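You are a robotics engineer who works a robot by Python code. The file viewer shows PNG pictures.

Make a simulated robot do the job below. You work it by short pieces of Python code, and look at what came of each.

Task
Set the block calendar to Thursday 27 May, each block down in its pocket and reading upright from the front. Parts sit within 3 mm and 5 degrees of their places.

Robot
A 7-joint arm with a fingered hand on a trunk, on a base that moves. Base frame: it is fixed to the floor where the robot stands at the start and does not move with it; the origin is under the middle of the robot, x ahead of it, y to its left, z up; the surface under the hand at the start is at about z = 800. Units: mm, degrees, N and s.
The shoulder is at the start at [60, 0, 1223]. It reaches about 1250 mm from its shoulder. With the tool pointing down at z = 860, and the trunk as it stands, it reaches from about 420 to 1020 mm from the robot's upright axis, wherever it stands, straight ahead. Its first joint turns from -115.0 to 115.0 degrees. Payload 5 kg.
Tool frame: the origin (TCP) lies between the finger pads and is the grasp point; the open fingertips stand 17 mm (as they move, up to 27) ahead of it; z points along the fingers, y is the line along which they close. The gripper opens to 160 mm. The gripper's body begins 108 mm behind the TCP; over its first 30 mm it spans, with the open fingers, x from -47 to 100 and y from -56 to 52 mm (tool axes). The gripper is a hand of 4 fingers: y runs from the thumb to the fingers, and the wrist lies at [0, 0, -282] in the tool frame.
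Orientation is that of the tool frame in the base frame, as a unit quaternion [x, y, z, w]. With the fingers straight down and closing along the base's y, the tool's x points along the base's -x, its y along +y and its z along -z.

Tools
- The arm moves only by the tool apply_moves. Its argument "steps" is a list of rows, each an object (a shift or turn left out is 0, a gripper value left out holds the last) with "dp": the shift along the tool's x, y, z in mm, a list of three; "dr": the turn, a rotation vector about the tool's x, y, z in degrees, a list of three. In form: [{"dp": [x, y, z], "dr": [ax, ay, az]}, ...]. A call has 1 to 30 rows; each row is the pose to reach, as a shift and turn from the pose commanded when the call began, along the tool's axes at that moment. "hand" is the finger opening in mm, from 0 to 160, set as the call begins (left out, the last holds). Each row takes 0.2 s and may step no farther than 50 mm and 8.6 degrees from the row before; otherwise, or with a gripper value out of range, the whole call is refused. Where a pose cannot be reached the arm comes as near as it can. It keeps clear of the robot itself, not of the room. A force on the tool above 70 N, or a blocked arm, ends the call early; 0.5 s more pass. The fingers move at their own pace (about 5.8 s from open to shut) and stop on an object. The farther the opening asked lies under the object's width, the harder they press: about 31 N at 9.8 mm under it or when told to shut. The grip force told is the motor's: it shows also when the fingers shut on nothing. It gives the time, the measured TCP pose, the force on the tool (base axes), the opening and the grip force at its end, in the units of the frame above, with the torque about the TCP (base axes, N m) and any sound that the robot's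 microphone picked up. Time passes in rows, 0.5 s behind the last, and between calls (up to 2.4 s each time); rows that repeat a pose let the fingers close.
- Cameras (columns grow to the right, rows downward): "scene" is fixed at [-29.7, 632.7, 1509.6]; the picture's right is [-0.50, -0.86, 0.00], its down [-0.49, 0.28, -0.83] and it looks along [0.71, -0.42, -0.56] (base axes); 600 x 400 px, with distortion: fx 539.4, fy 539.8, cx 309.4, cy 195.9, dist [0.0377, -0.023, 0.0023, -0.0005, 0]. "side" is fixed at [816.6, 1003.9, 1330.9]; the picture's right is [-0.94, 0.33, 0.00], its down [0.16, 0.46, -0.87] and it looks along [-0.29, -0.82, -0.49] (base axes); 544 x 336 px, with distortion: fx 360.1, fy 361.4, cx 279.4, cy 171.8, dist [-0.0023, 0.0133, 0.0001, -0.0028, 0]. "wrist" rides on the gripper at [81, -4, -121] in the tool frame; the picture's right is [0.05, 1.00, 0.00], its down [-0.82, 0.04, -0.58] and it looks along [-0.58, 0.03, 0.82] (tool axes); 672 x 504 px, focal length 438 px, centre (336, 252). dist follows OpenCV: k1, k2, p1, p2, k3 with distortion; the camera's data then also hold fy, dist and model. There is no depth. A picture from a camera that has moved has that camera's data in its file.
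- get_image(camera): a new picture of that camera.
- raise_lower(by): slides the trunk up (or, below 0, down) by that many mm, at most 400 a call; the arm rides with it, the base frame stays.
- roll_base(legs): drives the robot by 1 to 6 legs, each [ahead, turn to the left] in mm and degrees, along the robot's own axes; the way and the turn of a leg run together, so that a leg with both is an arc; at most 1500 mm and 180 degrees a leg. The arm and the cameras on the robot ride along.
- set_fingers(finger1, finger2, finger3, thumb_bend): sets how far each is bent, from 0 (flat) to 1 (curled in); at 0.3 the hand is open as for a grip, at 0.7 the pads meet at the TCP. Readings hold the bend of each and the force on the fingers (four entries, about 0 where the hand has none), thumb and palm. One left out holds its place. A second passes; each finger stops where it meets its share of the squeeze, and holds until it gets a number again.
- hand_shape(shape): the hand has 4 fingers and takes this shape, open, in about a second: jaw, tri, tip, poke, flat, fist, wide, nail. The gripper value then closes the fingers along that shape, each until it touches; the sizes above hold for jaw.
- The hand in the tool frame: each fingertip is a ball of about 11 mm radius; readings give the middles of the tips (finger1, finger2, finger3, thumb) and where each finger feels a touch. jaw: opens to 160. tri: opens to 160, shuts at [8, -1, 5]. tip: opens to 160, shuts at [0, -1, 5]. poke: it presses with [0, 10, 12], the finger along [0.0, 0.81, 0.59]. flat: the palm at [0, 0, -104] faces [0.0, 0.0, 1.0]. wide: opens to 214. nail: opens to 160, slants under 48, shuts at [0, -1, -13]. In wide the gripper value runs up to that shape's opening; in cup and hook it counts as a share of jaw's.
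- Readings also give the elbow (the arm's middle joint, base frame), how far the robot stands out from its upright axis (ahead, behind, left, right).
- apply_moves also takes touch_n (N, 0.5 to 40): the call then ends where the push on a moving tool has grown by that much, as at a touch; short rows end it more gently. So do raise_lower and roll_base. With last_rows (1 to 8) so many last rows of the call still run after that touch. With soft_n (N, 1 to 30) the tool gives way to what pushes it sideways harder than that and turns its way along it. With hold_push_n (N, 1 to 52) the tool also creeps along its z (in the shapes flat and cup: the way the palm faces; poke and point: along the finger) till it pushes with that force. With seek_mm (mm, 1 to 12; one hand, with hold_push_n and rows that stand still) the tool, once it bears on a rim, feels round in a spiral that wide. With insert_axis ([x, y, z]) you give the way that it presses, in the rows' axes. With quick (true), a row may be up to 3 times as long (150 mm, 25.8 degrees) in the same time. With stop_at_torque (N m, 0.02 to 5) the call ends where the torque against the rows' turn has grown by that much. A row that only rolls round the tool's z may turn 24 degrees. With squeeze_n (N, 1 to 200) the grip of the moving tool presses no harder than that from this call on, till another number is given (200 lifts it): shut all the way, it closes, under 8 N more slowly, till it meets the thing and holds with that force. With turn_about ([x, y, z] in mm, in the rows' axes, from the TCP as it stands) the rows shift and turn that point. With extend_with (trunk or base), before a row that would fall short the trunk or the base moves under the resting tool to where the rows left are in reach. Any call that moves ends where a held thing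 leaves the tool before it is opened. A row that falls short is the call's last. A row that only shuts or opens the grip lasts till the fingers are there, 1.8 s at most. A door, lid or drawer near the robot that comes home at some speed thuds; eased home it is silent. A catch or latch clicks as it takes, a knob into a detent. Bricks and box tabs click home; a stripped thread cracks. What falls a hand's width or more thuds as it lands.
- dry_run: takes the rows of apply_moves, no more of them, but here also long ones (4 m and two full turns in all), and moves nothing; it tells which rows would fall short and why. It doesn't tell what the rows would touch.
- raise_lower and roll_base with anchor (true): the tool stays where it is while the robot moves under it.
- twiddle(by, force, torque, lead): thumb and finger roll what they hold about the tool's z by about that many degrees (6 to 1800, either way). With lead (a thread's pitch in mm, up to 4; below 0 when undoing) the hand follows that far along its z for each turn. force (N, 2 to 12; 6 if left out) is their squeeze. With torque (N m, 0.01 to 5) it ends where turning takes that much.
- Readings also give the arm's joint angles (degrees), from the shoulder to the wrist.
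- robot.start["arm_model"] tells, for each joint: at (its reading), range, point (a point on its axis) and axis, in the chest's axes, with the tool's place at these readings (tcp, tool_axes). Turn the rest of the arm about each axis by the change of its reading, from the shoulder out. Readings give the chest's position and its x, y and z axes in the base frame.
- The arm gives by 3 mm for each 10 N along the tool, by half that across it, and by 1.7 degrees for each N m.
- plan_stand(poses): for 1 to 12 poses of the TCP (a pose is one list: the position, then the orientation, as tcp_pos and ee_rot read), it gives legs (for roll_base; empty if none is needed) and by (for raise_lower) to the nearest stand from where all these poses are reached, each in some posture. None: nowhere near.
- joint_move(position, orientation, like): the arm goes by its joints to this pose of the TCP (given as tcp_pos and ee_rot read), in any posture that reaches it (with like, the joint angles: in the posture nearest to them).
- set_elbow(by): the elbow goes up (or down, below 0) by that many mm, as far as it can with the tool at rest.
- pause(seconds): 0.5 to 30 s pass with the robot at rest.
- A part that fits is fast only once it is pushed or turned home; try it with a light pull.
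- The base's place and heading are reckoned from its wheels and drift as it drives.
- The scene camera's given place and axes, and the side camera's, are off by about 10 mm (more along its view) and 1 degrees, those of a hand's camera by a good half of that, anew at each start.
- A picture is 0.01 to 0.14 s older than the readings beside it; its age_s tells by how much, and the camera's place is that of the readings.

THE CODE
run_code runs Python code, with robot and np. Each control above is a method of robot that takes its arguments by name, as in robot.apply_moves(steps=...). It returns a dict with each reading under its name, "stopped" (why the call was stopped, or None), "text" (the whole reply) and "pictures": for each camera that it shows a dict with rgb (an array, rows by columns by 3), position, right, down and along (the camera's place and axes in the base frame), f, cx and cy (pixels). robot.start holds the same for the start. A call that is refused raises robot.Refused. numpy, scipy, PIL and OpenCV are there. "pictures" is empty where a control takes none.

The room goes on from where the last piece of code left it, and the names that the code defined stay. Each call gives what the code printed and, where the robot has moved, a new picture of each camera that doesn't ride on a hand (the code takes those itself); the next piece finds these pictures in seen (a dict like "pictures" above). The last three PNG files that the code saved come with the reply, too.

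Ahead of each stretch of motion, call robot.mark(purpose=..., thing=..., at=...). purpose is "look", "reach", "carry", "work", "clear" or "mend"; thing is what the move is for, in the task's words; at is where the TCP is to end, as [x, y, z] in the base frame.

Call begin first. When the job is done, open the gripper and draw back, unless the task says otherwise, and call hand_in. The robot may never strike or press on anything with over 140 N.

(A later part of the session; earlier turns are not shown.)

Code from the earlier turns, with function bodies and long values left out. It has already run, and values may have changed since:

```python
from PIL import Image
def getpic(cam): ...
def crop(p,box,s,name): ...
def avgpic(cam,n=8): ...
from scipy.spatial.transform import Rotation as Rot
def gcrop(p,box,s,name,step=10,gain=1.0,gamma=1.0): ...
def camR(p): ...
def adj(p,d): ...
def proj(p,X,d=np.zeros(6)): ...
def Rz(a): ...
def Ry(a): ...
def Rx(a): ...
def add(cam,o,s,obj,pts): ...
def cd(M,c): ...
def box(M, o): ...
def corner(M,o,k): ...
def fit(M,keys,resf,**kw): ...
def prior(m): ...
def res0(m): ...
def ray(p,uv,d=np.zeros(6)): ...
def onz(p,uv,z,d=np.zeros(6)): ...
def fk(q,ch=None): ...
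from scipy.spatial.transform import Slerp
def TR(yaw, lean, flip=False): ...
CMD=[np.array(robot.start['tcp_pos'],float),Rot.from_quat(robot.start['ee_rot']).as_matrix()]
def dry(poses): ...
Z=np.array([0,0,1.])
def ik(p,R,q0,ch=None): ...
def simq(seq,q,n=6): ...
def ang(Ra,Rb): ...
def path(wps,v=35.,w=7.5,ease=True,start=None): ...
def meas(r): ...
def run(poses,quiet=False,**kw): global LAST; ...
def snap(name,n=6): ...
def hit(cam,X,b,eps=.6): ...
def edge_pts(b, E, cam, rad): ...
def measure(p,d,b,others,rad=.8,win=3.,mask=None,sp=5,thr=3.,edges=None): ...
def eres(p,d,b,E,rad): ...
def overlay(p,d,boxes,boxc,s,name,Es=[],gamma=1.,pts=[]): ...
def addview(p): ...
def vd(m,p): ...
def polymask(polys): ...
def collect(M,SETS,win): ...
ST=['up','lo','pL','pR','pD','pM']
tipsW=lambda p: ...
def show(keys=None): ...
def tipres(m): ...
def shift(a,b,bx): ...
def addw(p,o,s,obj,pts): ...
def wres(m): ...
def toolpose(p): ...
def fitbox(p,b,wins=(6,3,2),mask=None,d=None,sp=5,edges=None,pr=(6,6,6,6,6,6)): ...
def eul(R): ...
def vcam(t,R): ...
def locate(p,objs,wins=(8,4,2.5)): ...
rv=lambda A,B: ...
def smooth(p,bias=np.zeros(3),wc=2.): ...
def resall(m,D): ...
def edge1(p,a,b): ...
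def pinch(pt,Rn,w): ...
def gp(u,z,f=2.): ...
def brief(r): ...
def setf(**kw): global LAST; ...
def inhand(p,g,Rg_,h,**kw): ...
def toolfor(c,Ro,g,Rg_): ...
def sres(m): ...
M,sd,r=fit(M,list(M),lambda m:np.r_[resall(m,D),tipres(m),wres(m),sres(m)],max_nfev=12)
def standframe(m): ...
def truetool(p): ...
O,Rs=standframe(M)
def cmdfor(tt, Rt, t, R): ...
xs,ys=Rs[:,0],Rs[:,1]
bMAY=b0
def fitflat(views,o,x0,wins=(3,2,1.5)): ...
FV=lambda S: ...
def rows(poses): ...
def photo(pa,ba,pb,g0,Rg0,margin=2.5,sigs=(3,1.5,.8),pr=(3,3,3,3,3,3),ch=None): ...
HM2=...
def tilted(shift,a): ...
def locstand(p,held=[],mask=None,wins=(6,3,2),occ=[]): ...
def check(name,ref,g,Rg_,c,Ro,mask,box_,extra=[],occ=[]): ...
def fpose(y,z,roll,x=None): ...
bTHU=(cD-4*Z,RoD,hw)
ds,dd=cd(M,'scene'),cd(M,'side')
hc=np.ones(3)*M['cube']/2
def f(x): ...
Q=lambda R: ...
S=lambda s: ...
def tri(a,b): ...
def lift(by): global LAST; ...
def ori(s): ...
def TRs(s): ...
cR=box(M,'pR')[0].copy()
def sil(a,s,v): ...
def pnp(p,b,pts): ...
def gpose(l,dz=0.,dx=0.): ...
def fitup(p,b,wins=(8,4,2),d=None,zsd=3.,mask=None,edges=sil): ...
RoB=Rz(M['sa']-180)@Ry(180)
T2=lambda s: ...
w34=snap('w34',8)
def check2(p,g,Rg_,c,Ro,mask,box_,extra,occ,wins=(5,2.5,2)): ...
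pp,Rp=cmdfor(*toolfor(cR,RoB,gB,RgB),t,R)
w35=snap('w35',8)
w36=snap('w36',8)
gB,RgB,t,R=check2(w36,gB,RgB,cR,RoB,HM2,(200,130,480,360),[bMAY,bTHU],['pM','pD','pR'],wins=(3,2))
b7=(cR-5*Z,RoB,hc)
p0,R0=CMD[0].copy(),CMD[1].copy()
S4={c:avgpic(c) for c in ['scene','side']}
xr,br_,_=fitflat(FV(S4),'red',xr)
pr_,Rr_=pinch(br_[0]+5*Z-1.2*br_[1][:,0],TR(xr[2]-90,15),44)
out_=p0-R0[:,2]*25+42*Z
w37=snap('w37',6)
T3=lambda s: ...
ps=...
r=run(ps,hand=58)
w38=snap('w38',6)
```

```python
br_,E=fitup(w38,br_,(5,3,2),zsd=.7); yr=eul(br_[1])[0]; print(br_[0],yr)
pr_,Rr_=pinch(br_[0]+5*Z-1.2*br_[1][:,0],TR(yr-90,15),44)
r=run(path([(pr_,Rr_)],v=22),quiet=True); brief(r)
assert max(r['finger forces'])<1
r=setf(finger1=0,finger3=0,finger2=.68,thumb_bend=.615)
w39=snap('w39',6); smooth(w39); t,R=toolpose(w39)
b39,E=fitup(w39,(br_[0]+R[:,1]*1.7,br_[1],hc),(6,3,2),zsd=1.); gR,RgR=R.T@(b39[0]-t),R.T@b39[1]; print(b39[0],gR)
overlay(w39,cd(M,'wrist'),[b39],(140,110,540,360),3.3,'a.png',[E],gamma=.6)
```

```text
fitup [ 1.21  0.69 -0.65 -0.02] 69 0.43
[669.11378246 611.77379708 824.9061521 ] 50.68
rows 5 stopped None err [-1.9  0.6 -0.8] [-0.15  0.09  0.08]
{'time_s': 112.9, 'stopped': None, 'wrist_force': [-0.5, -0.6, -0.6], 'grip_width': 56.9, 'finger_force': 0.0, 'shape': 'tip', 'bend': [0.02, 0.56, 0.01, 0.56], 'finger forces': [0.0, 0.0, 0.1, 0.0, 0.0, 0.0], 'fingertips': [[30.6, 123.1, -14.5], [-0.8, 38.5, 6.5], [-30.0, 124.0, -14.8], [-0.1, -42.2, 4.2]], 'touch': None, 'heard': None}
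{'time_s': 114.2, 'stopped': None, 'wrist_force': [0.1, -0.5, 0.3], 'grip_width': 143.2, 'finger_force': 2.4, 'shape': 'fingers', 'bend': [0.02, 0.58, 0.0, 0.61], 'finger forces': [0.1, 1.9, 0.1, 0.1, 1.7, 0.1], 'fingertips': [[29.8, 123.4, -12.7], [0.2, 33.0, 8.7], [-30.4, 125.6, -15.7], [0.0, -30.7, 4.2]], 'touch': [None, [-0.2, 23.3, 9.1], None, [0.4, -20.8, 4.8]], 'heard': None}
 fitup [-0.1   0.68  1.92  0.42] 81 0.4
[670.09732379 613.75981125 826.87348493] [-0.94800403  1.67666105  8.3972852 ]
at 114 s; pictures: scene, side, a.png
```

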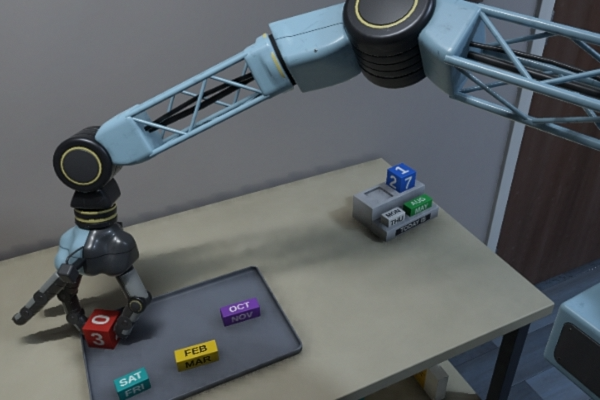

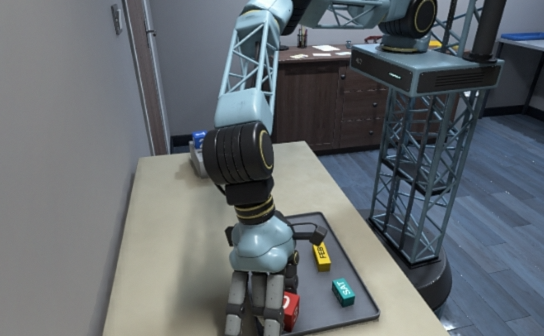

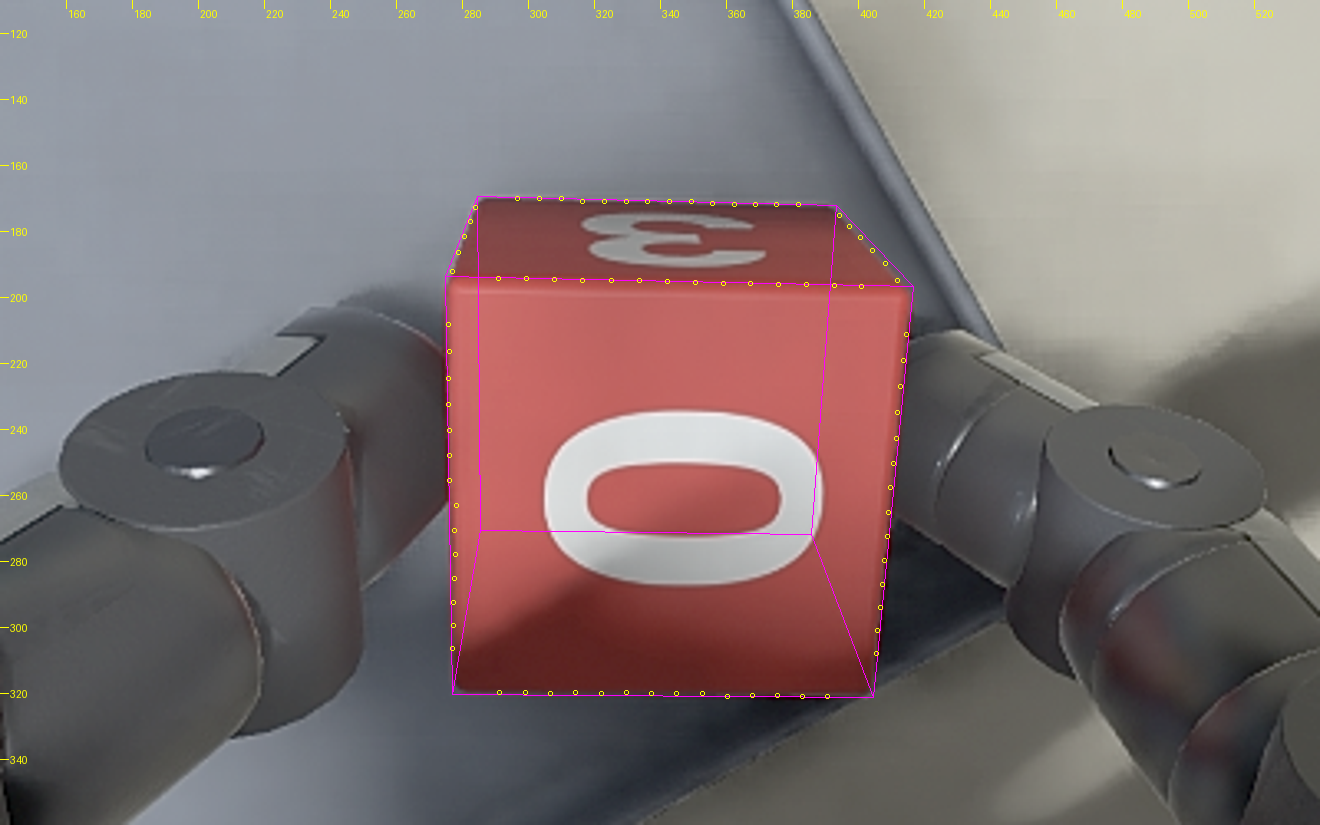

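```python
cL=box(M,'pL')[0].copy(); cL[2]=M['z0']+M['Hu']+hc[2]; RoR=Rs.copy()
pl,Rl=toolfor(cL,RoR,gR+[0,1.2,0],RgR)
p0,R0=CMD[0].copy(),CMD[1].copy(); sl=Slerp([0,1],Rot.from_matrix([R0,Rl])); S=lambda s:sl(s).as_matrix()
ps=[(p0,R0)]+path([(p0+22*Z,R0),(np.array([672,540,885.]),S(.15)),(np.array([690,300,905.]),S(.62)),(np.array([705,100,916.]),S(.97)),(pl+22*Z,Rl)],v=32); dry(ps)
robot.mark(purpose='carry',thing='red number cube (2)',at=(pl-5*Z).round(1).tolist())
r=run(ps)
w40=snap('w40',8); smooth(w40); addview(w40)
gR,RgR,t,R=check2(w40,gR+[0,1.2,0],RgR,cL,RoR,HM2,(100,100,520,440),[bMAY,bTHU,b7],['pM','pD','pR'])
```

```text
every row is in reach
fingertips at the last pose, as now bent (base frame): [[827.0, 65.0, 936.0], [740.0, 35.0, 904.0], [835.0, 7.0, 923.0], [676.0, 29.0, 907.0]]
rows 22 stopped None err [-0.2 -0.2 -0.5] [0.01 0.06 0.22]
time_s: 119.2
tcp_pos: [707.3, 29.9, 911.2]
ee_rot: [0.672, 0.729, 0.1, -0.087]
wrist_force: [-0.1, -0.2, -0.2]
moment: [0.04, 0.02, -0.03]
grip_width: 141.8
finger_force: 2.8
shape: fingers
bend: [0.02, 0.58, 0.0, 0.6]
finger forces: [0.0, 2.7, 0.1, 0.1, 2.6, 0.0]
fingertips: [[29.8, 123.4, -12.7], [0.2, 33.0, 8.7], [-30.4, 125.6, -15.7], [0.0, -29.7, 2.6]]
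touch: [-, [0.4, 24.8, 9.1], -, [-0.7, -19.1, 3.4]]
joint angles: [40.8, 57.2, 51.0, 106.1, -43.0, 39.4, 25.0]
elbow: [412.9, -256.0, 1471.0]
joints allow a turn about the tool's z of: [230.0, -210.0]
trunk travel left (down, up): [-578.0, 412.0]
robot x, y, heading: [-3.9, -1.6, 0.1]
stands out: [851.0, 310.0, 350.0, 352.0]
chest position: [-0.4, -0.3, 1223.9]
chest axes: [[1.0, 0.0, -0.0001], [0.0, 1.0, 0.0001], [0.0001, -0.0001, 1.0]]
 fit n 77 med 0.3 sd [0.07 0.05 0.15 0.11 0.23 0.14]
 stand fit 68 0.26 [-0.66  0.77  0.47 -0.05 -0.   -0.07]
in hand [-0.91  2.24  7.96] true-cmd [-0.52 -1.16 -0.18] [ 0.07 -0.07  0.13]
block vs target [-1.26 -1.17 22.24] [0.42 3.19 0.93]
at 119 s; pictures: scene, side, a.png, b.png
```

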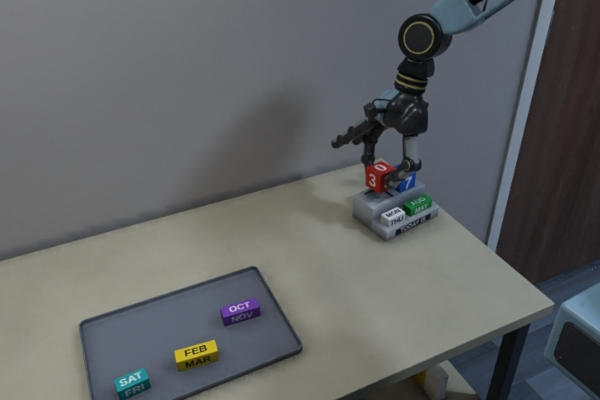

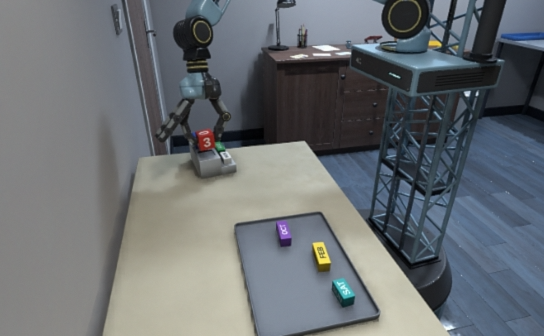

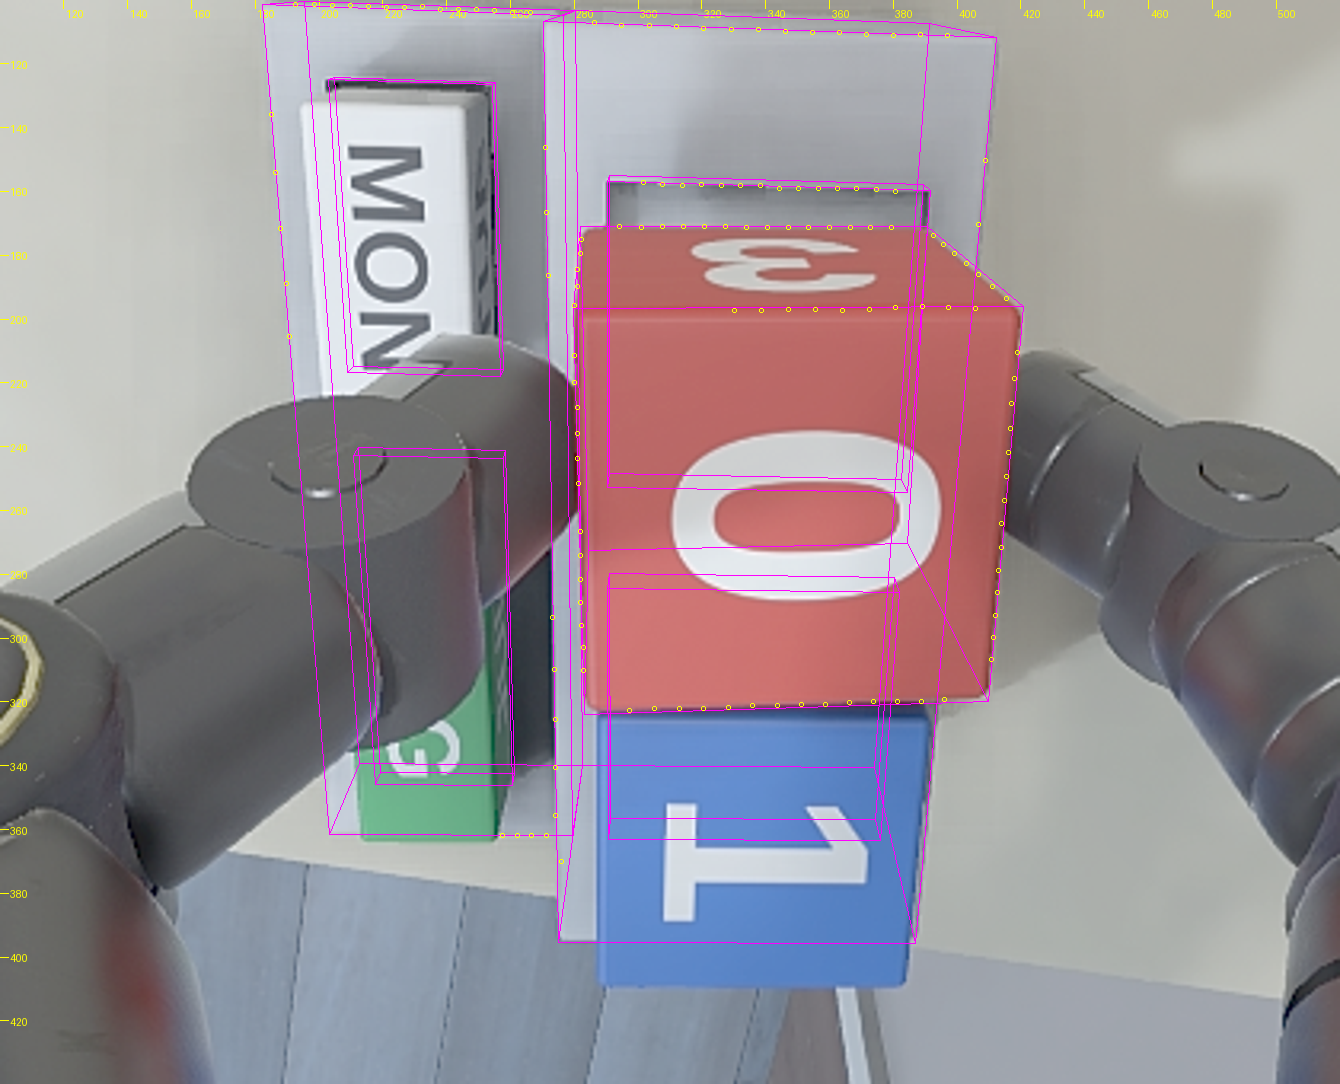

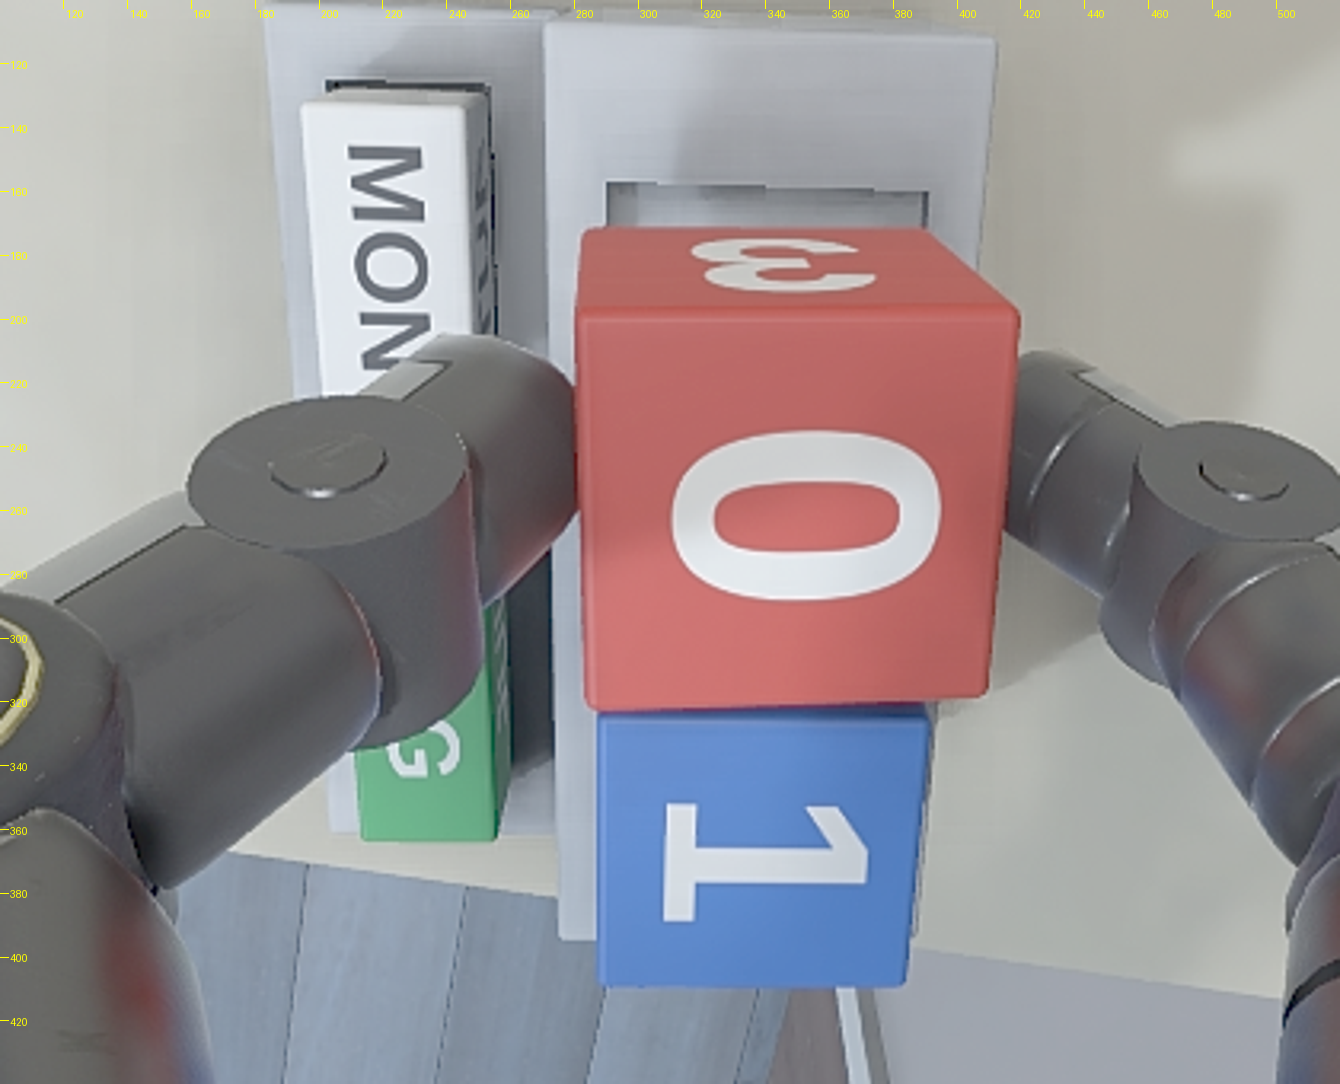

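```python
pl,Rl=cmdfor(*toolfor(cL,RoR,gR,RgR),t,R)
r=run(path([(pl+3.3*Z,Rl)],v=12),quiet=True); brief(r)
w41=snap('w41',8); smooth(w41); addview(w41)
gR,RgR,t,R=check2(w41,gR,RgR,cL,RoR,HM2,(170,90,470,340),[bMAY,bTHU,b7],['pM','pD','pR'],wins=(2.5,2))
```

```text
rows 4 stopped None err [ 0.3 -0.9  0.5] [ 0.13 -0.21  0.28]
{'time_s': 120.5, 'stopped': None, 'wrist_force': [-0.3, -0.3, -1.2], 'grip_width': 141.8, 'finger_force': 3.1, 'shape': 'fingers', 'bend': [0.02, 0.58, 0.0, 0.6], 'finger forces': [0.0, 2.6, 0.1, 0.0, 2.6, 0.1], 'fingertips': [[29.8, 123.4, -12.7], [0.2, 33.0, 8.7], [-30.4, 125.6, -15.7], [0.0, -29.7, 2.6]], 'touch': [None, [0.0, 25.0, 9.1], None, [0.3, -18.9, 4.7]], 'heard': None}
 fit n 74 med 0.32 sd [0.12 0.05 0.17 0.1  0.34 0.16]
 stand fit 54 0.35 [-0.76  0.88  0.41 -0.03 -0.   -0.05]
in hand [-0.82  1.95  7.9 ] true-cmd [-0.43 -1.5   0.13] [ 0.07 -0.33  0.27]
block vs target [-0.21 -0.25  3.67] [ 0.04  0.43 -0.09]
at 120 s; pictures: scene, side, a.png, b.png
```

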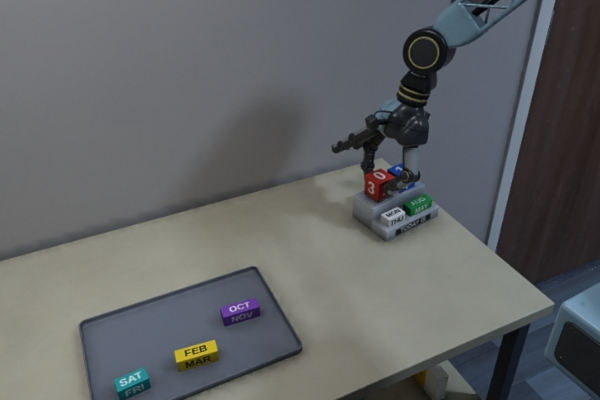

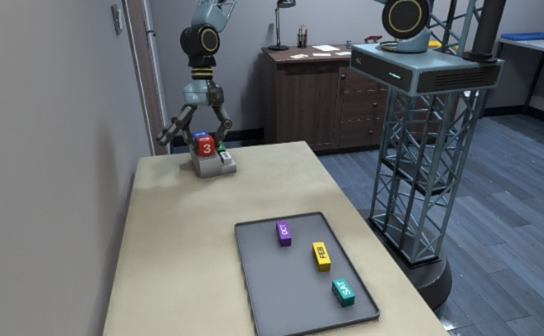

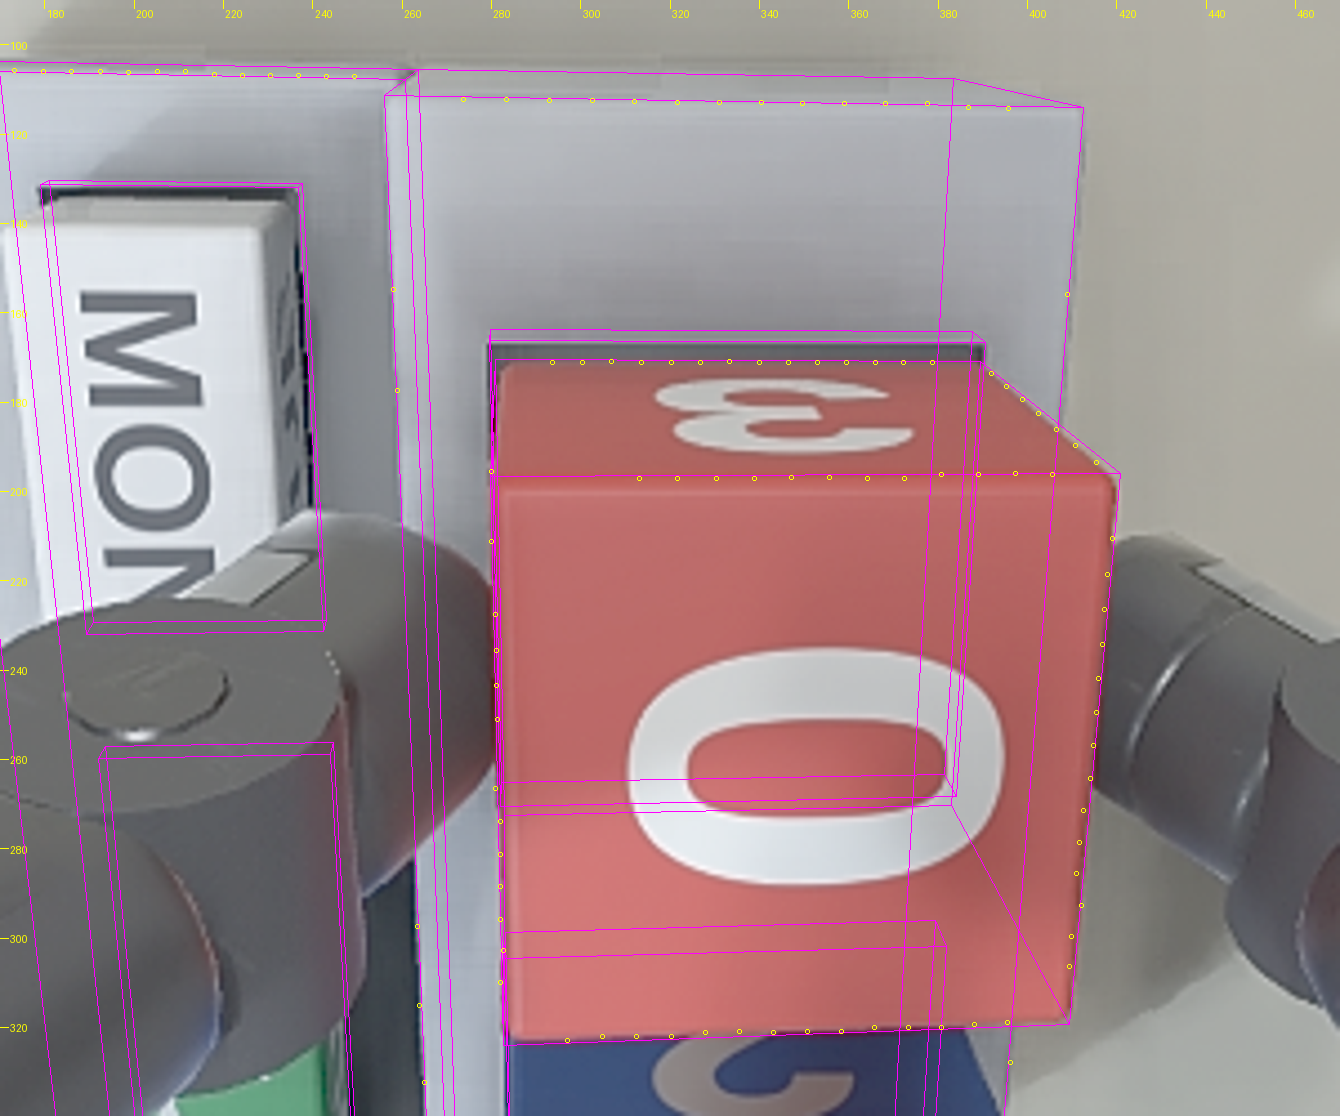

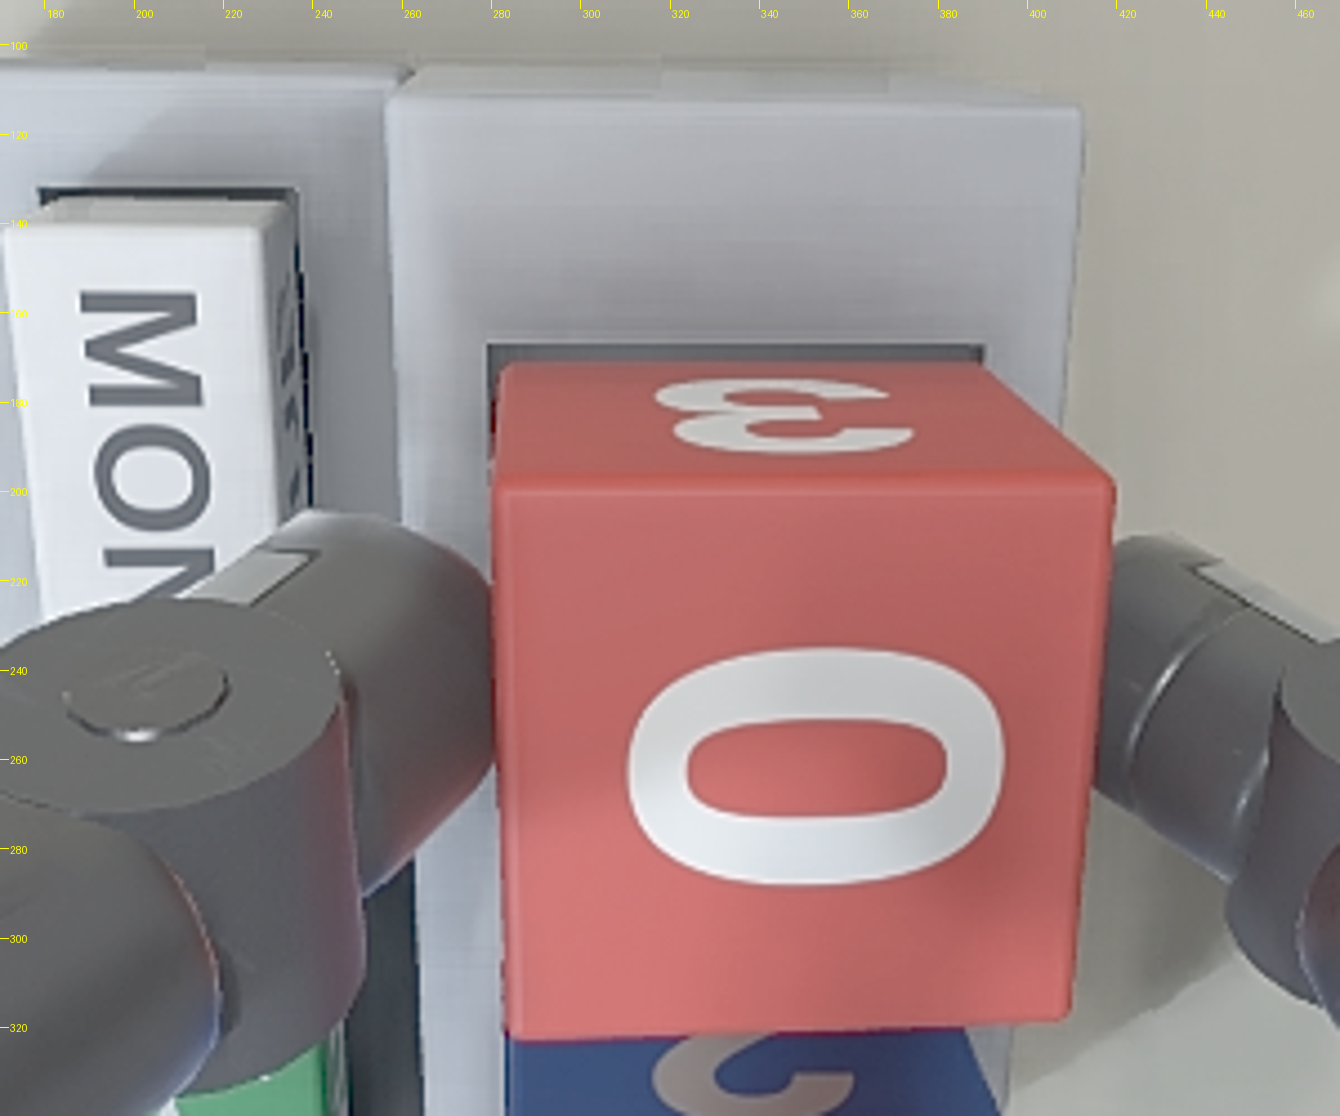

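```python
p0,R0=CMD[0]+.1*ys+.1*xs,CMD[1].copy()
r=run([(p0-d*Z,R0) for d in (1.5,4,7,9.2)],quiet=True); brief(r)
w42=snap('w42',8); smooth(w42,np.array([-.4,-1.2,0])); addview(w42); print(shift(w41,w42,(290,175,400,310)))
gR,RgR,t,R=check2(w42,gR,RgR,cL,RoR,HM2,(170,90,470,340),[bMAY,bTHU,b7],['pM','pD','pR','pL'],wins=(3,2))
```

```text
rows 4 stopped None err [-0.9  0.8 -0. ] [ 0.13 -0.21  0.28]
{'time_s': 121.7, 'stopped': None, 'wrist_force': [0.1, -1.4, 1.0], 'grip_width': 141.8, 'finger_force': 3.0, 'shape': 'fingers', 'bend': [0.02, 0.58, 0.0, 0.6], 'finger forces': [0.0, 2.6, 0.0, 0.0, 3.0, 0.0], 'fingertips': [[29.8, 123.4, -12.7], [0.2, 33.0, 8.7], [-30.4, 125.6, -15.7], [0.0, -29.7, 2.6]], 'touch': [None, [0.0, 24.6, 9.0], None, [-0.8, -19.3, 3.2]], 'heard': None}
(0.996, array([0.18, 1.16], dtype=float32))
 fit n 74 med 0.48 sd [0.12 0.07 0.18 0.13 0.34 0.16]
 stand fit 53 0.38 [-0.33 -0.26  0.19 -0.01  0.01 -0.07]
in hand [-0.29  1.48  6.87] true-cmd [-0.38 -0.28  0.09] [ 0.08 -0.29  0.28]
block vs target [-0.51  1.32 -4.48] [ 1.05  1.58 -0.52]
at 122 s; pictures: scene, side, a.png, b.png
```

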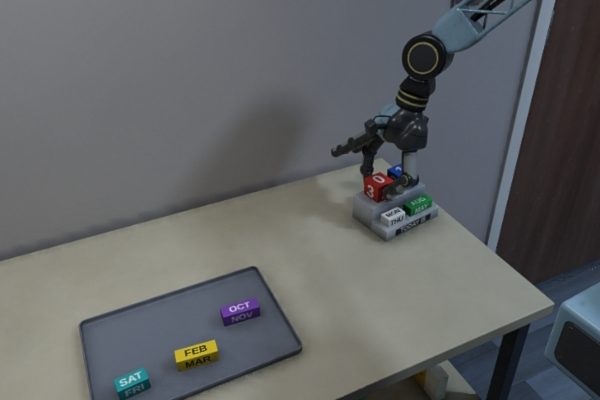

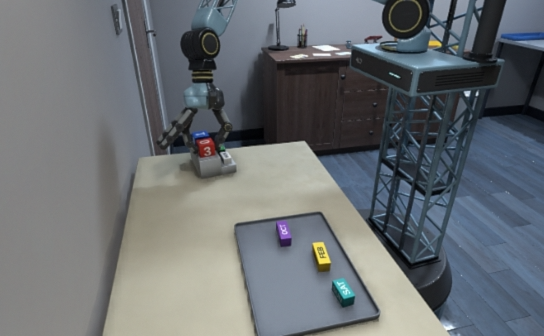

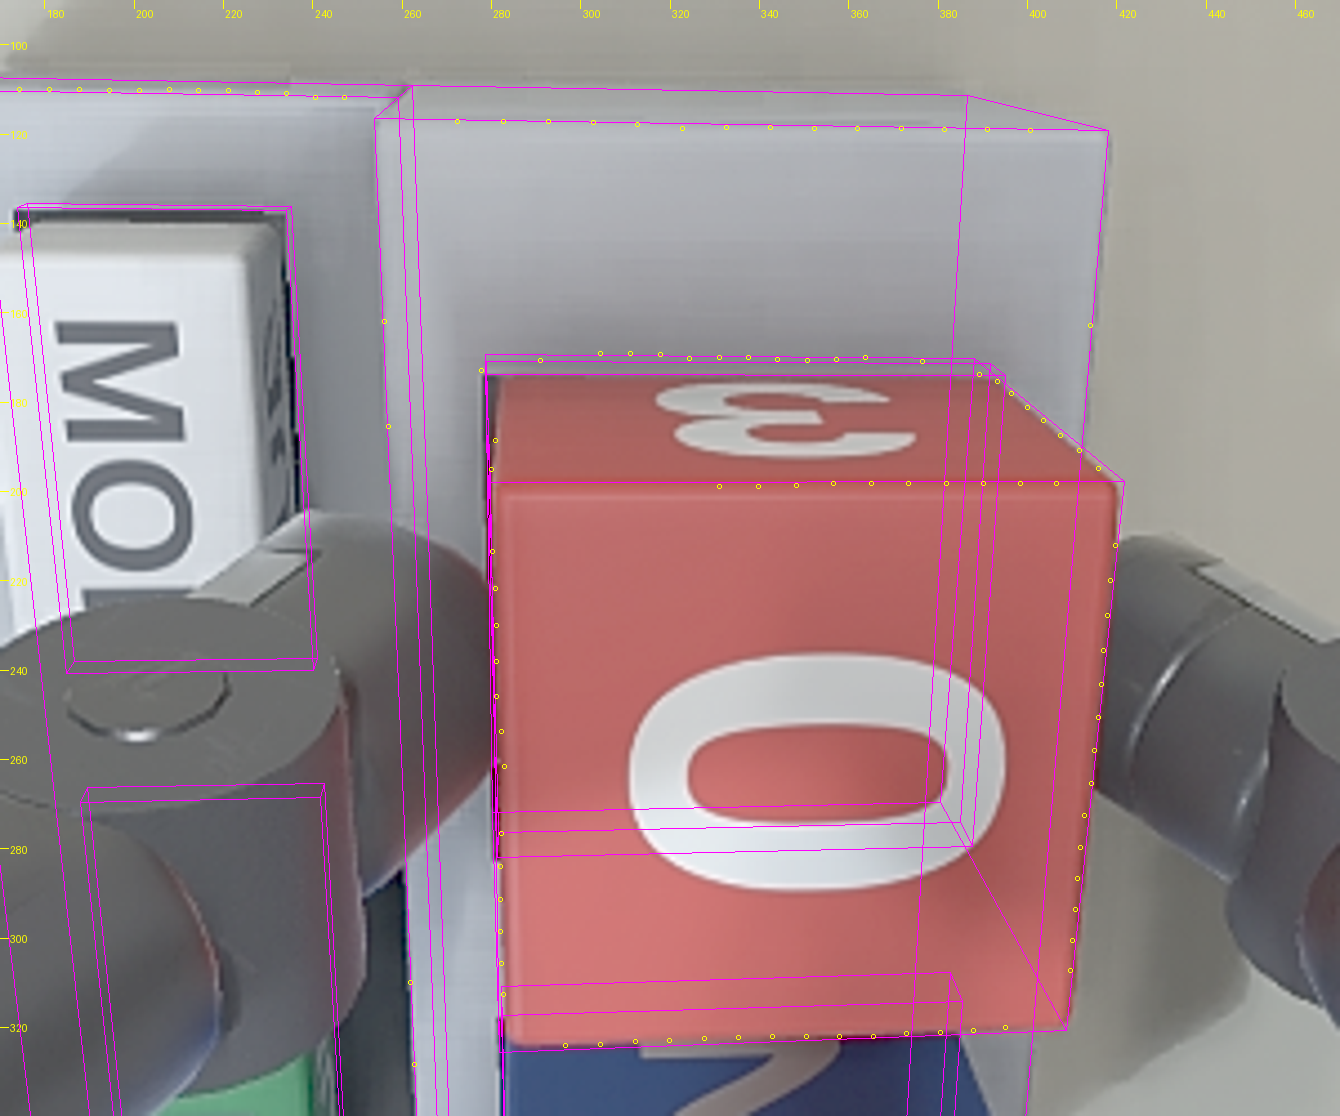

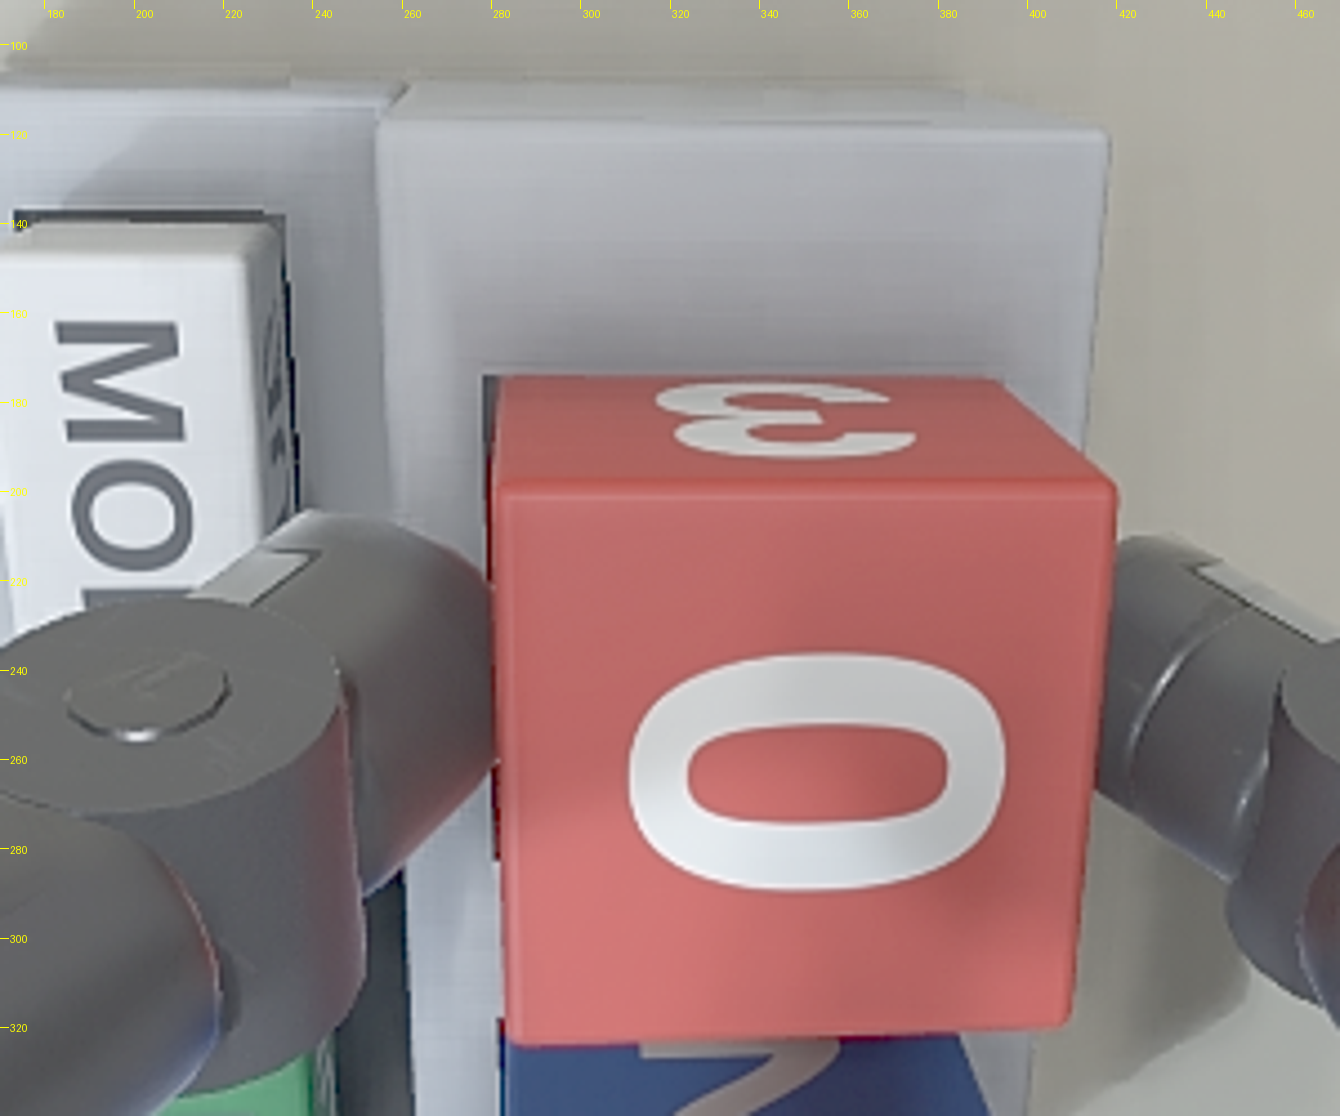

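```python
p0,R0=CMD[0].copy(),CMD[1].copy(); end=p0+[-15,25,150]
robot.mark(purpose='clear',thing='red number cube (2)',at=end.round(1).tolist())
ps=[(p0,R0),(p0,R0),(p0+R0[:,1]*1.5,R0)]+path([(p0+R0[:,1]*3+50*Z,R0),(end,R0)],v=28,start=(p0+R0[:,1]*2.5,R0))
r=run(ps,hand=110); 
w43=snap('w43',8); smooth(w43); addview(w43); b2=(cL-5*Z,RoR,hc)
locstand(w43,[b2,b7,bMAY,bTHU],None,wins=(4,2.5,2),occ=['pM','pD','pR','pL'])
overlay(w43,vd(M,w43),[b2,b7,bMAY,bTHU],(230,100,450,320),5,'a.png',gamma=.7)
S5={c:avgpic(c,16) for c in ['scene','side']}
gcrop(S5['scene'],(340,150,450,250),11,'b.png',gamma=.8)
overlay(S5['scene'],ds,[b2,b7,bMAY,bTHU],(340,150,450,250),6,'t1.png',gamma=.8); overlay(S5['side'],dd,[b2,b7,bMAY,bTHU],(180,123,246,183),10,'t2.png',gamma=.8)
Image.fromarray(np.hstack([np.array(Image.open(n)) for n in ('t1.png','t2.png')])).save('c.png')
import os; os.remove('t1.png'); os.remove('t2.png')
for n in ('a.png','b.png','c.png'): Image.open(n).copy().save(n)
for o in ('purple','yellow','teal'):
    x,_,_=fitflat(FV(S5),o,[M[o+'x']+4,M[o+'y']+10,M[o+'a']]); print('  moved',(x-[M[o+'x'],M[o+'y'],M[o+'a']]).round(1))
```

```text
rows 11 stopped None err [ 0.3  1.  -1. ] [-0.11 -0.3   0.26]
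time_s: 126.3
tcp_pos: [693.6, 57.5, 1032.4]
ee_rot: [0.674, 0.726, 0.12, -0.062]
wrist_force: [0.0, -0.3, -0.6]
moment: [0.0, 0.03, 0.01]
grip_width: 107.4
finger_force: 0.0
shape: tip
bend: [0.01, 0.43, 0.01, 0.43]
finger forces: [0.1, 0.0, 0.0, 0.0, 0.0, 0.1]
fingertips: [[29.5, 125.0, -15.7], [0.1, 65.0, 6.2], [-29.8, 125.9, -14.9], [-0.1, -67.6, 3.9]]
joint angles: [45.3, 46.6, 60.0, 110.6, -37.5, 42.2, 27.0]
elbow: [354.5, -241.5, 1547.6]
joints allow a turn about the tool's z of: [220.0, -220.0]
trunk travel left (down, up): [-578.0, 412.0]
robot x, y, heading: [-3.9, -1.6, 0.1]
stands out: [834.0, 310.0, 350.0, 350.0]
chest position: [-0.7, 0.1, 1222.6]
chest axes: [[1.0, 0.0, -0.0001], [0.0, 1.0, -0.0001], [0.0001, 0.0001, 1.0]]
 stand fit 68 0.24 [-0.96  0.98  0.08 -0.03 -0.02 -0.03]
purple [597.21 404.86  -9.22] 35 0.28
  moved [ 3.8  9.5 -0.7]
yellow [548.47 501.54 -11.35] 54 0.27
  moved [ 4.2 10.1 -0.6]
teal [ 5.4906e+02  6.0177e+02 -1.3000e-01] 37 0.27
  moved [ 5.   9.9 -0.3]
at 126 s; pictures: scene, side, a.png, b.png, c.png
```

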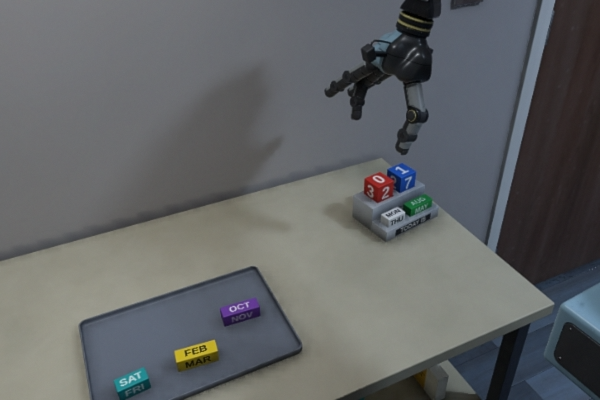

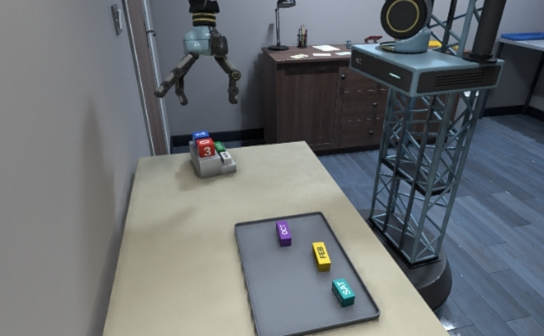

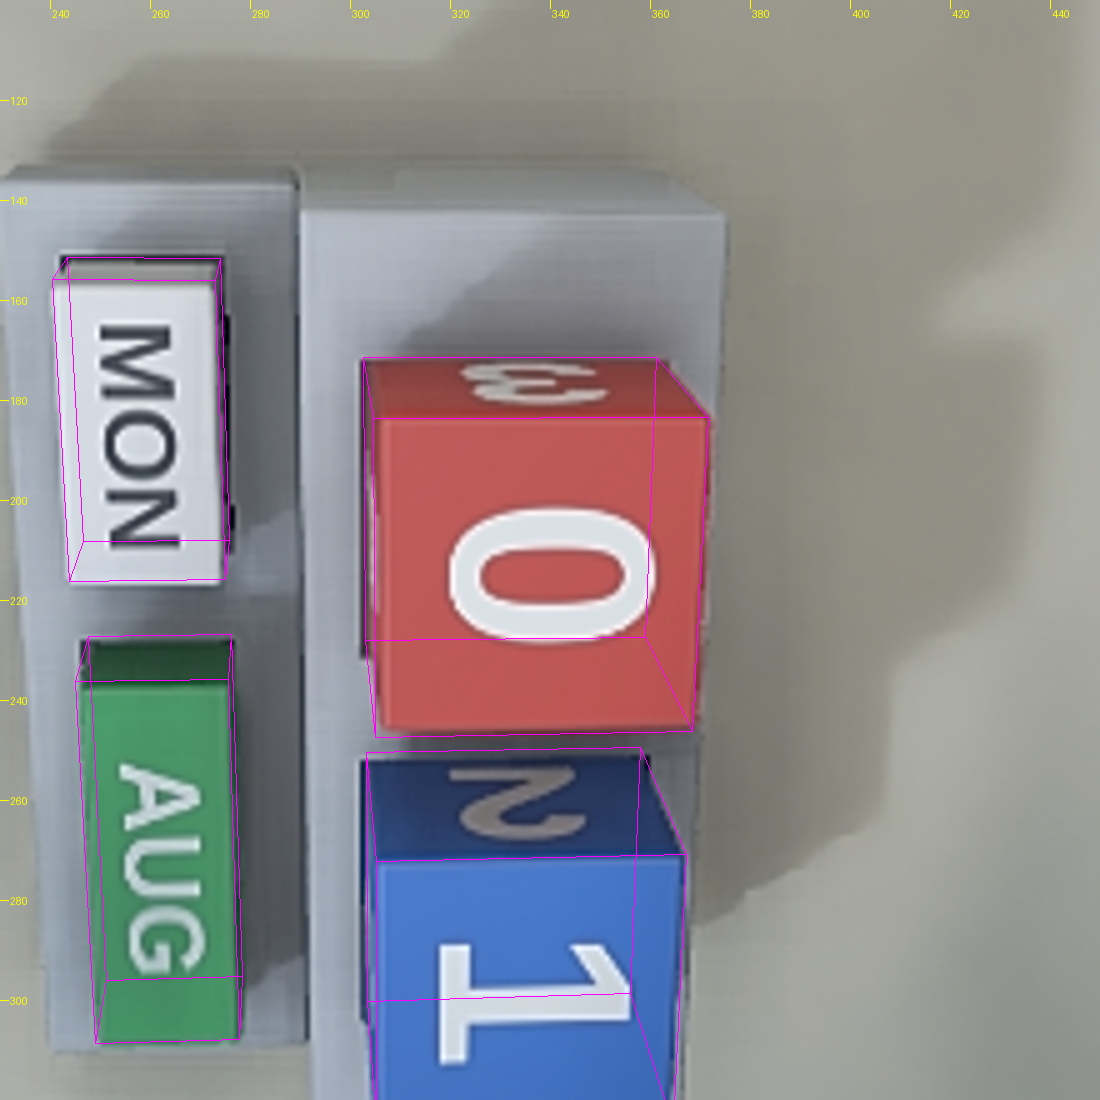

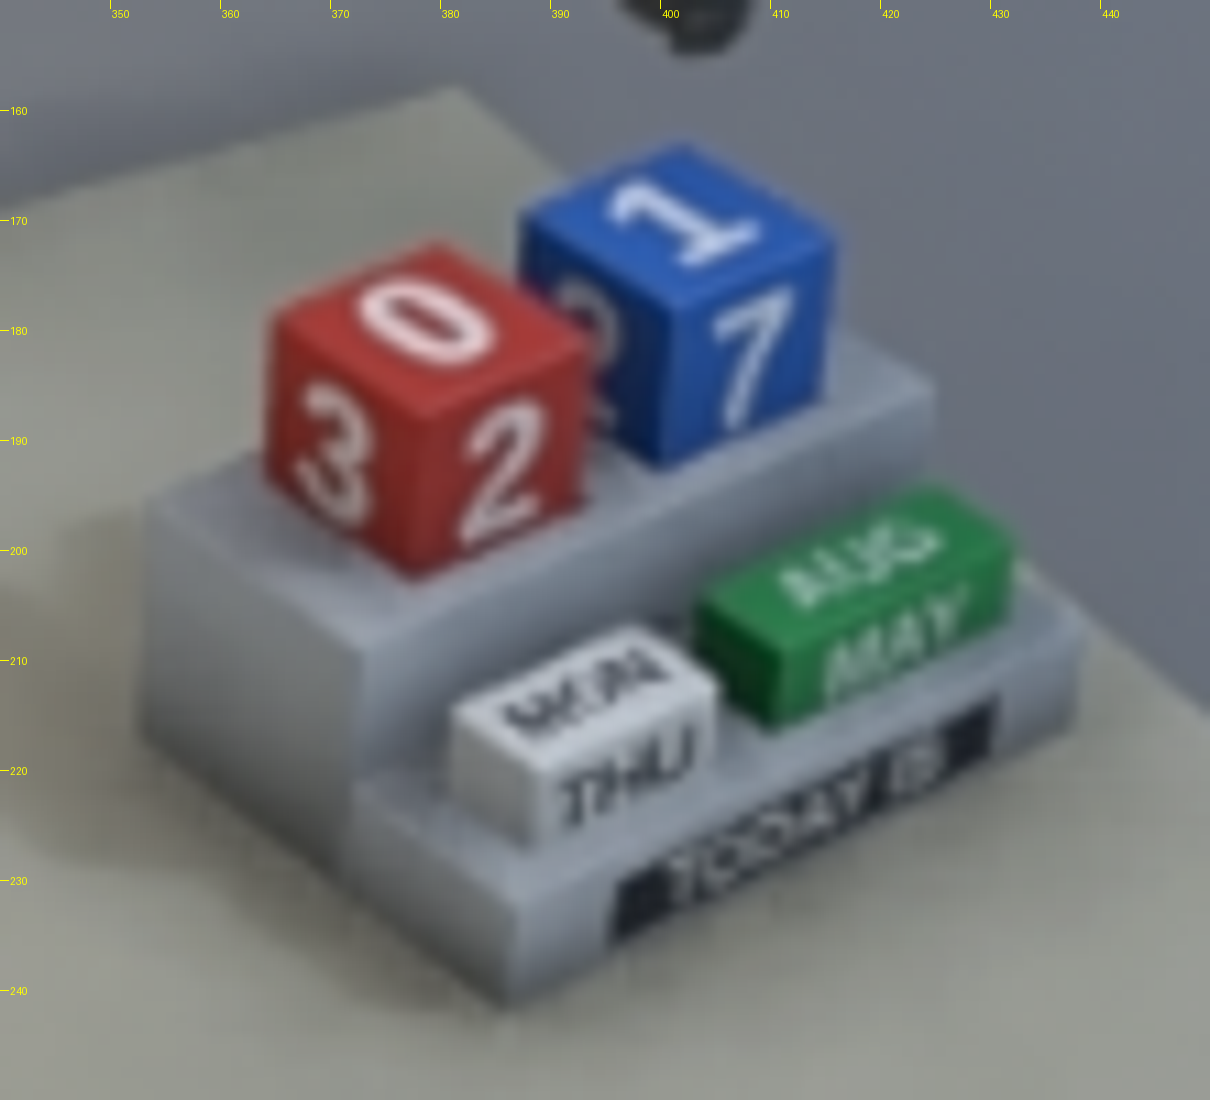

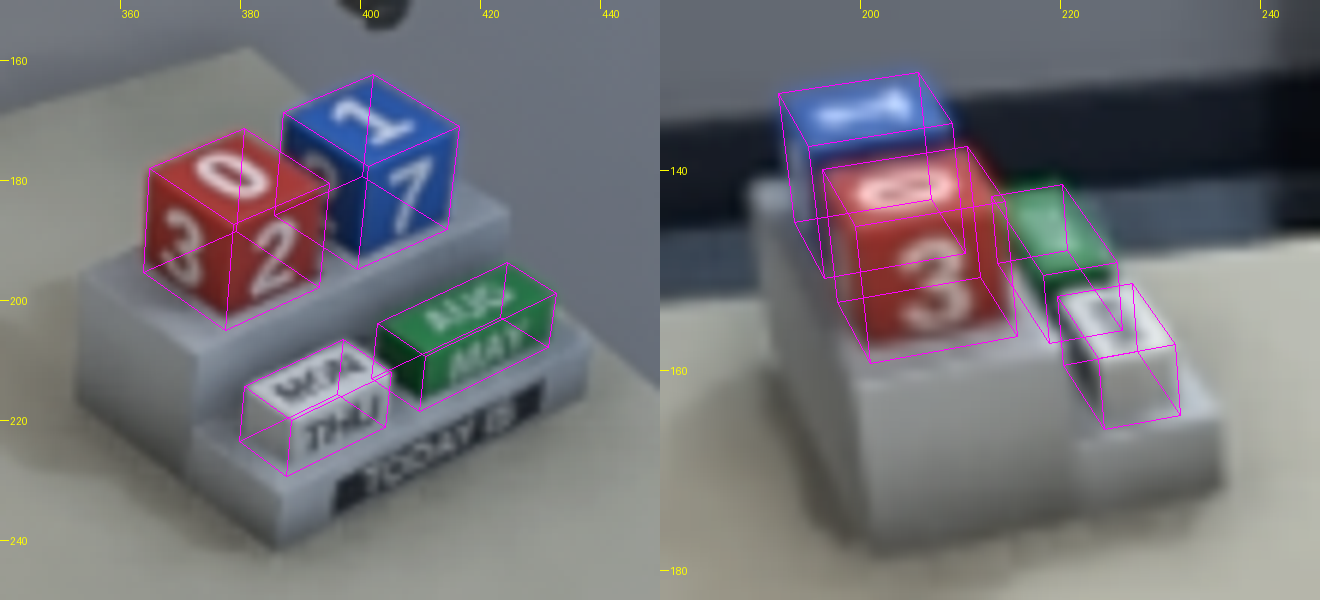

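Request:
hand_in()

```text
Handed in.
```

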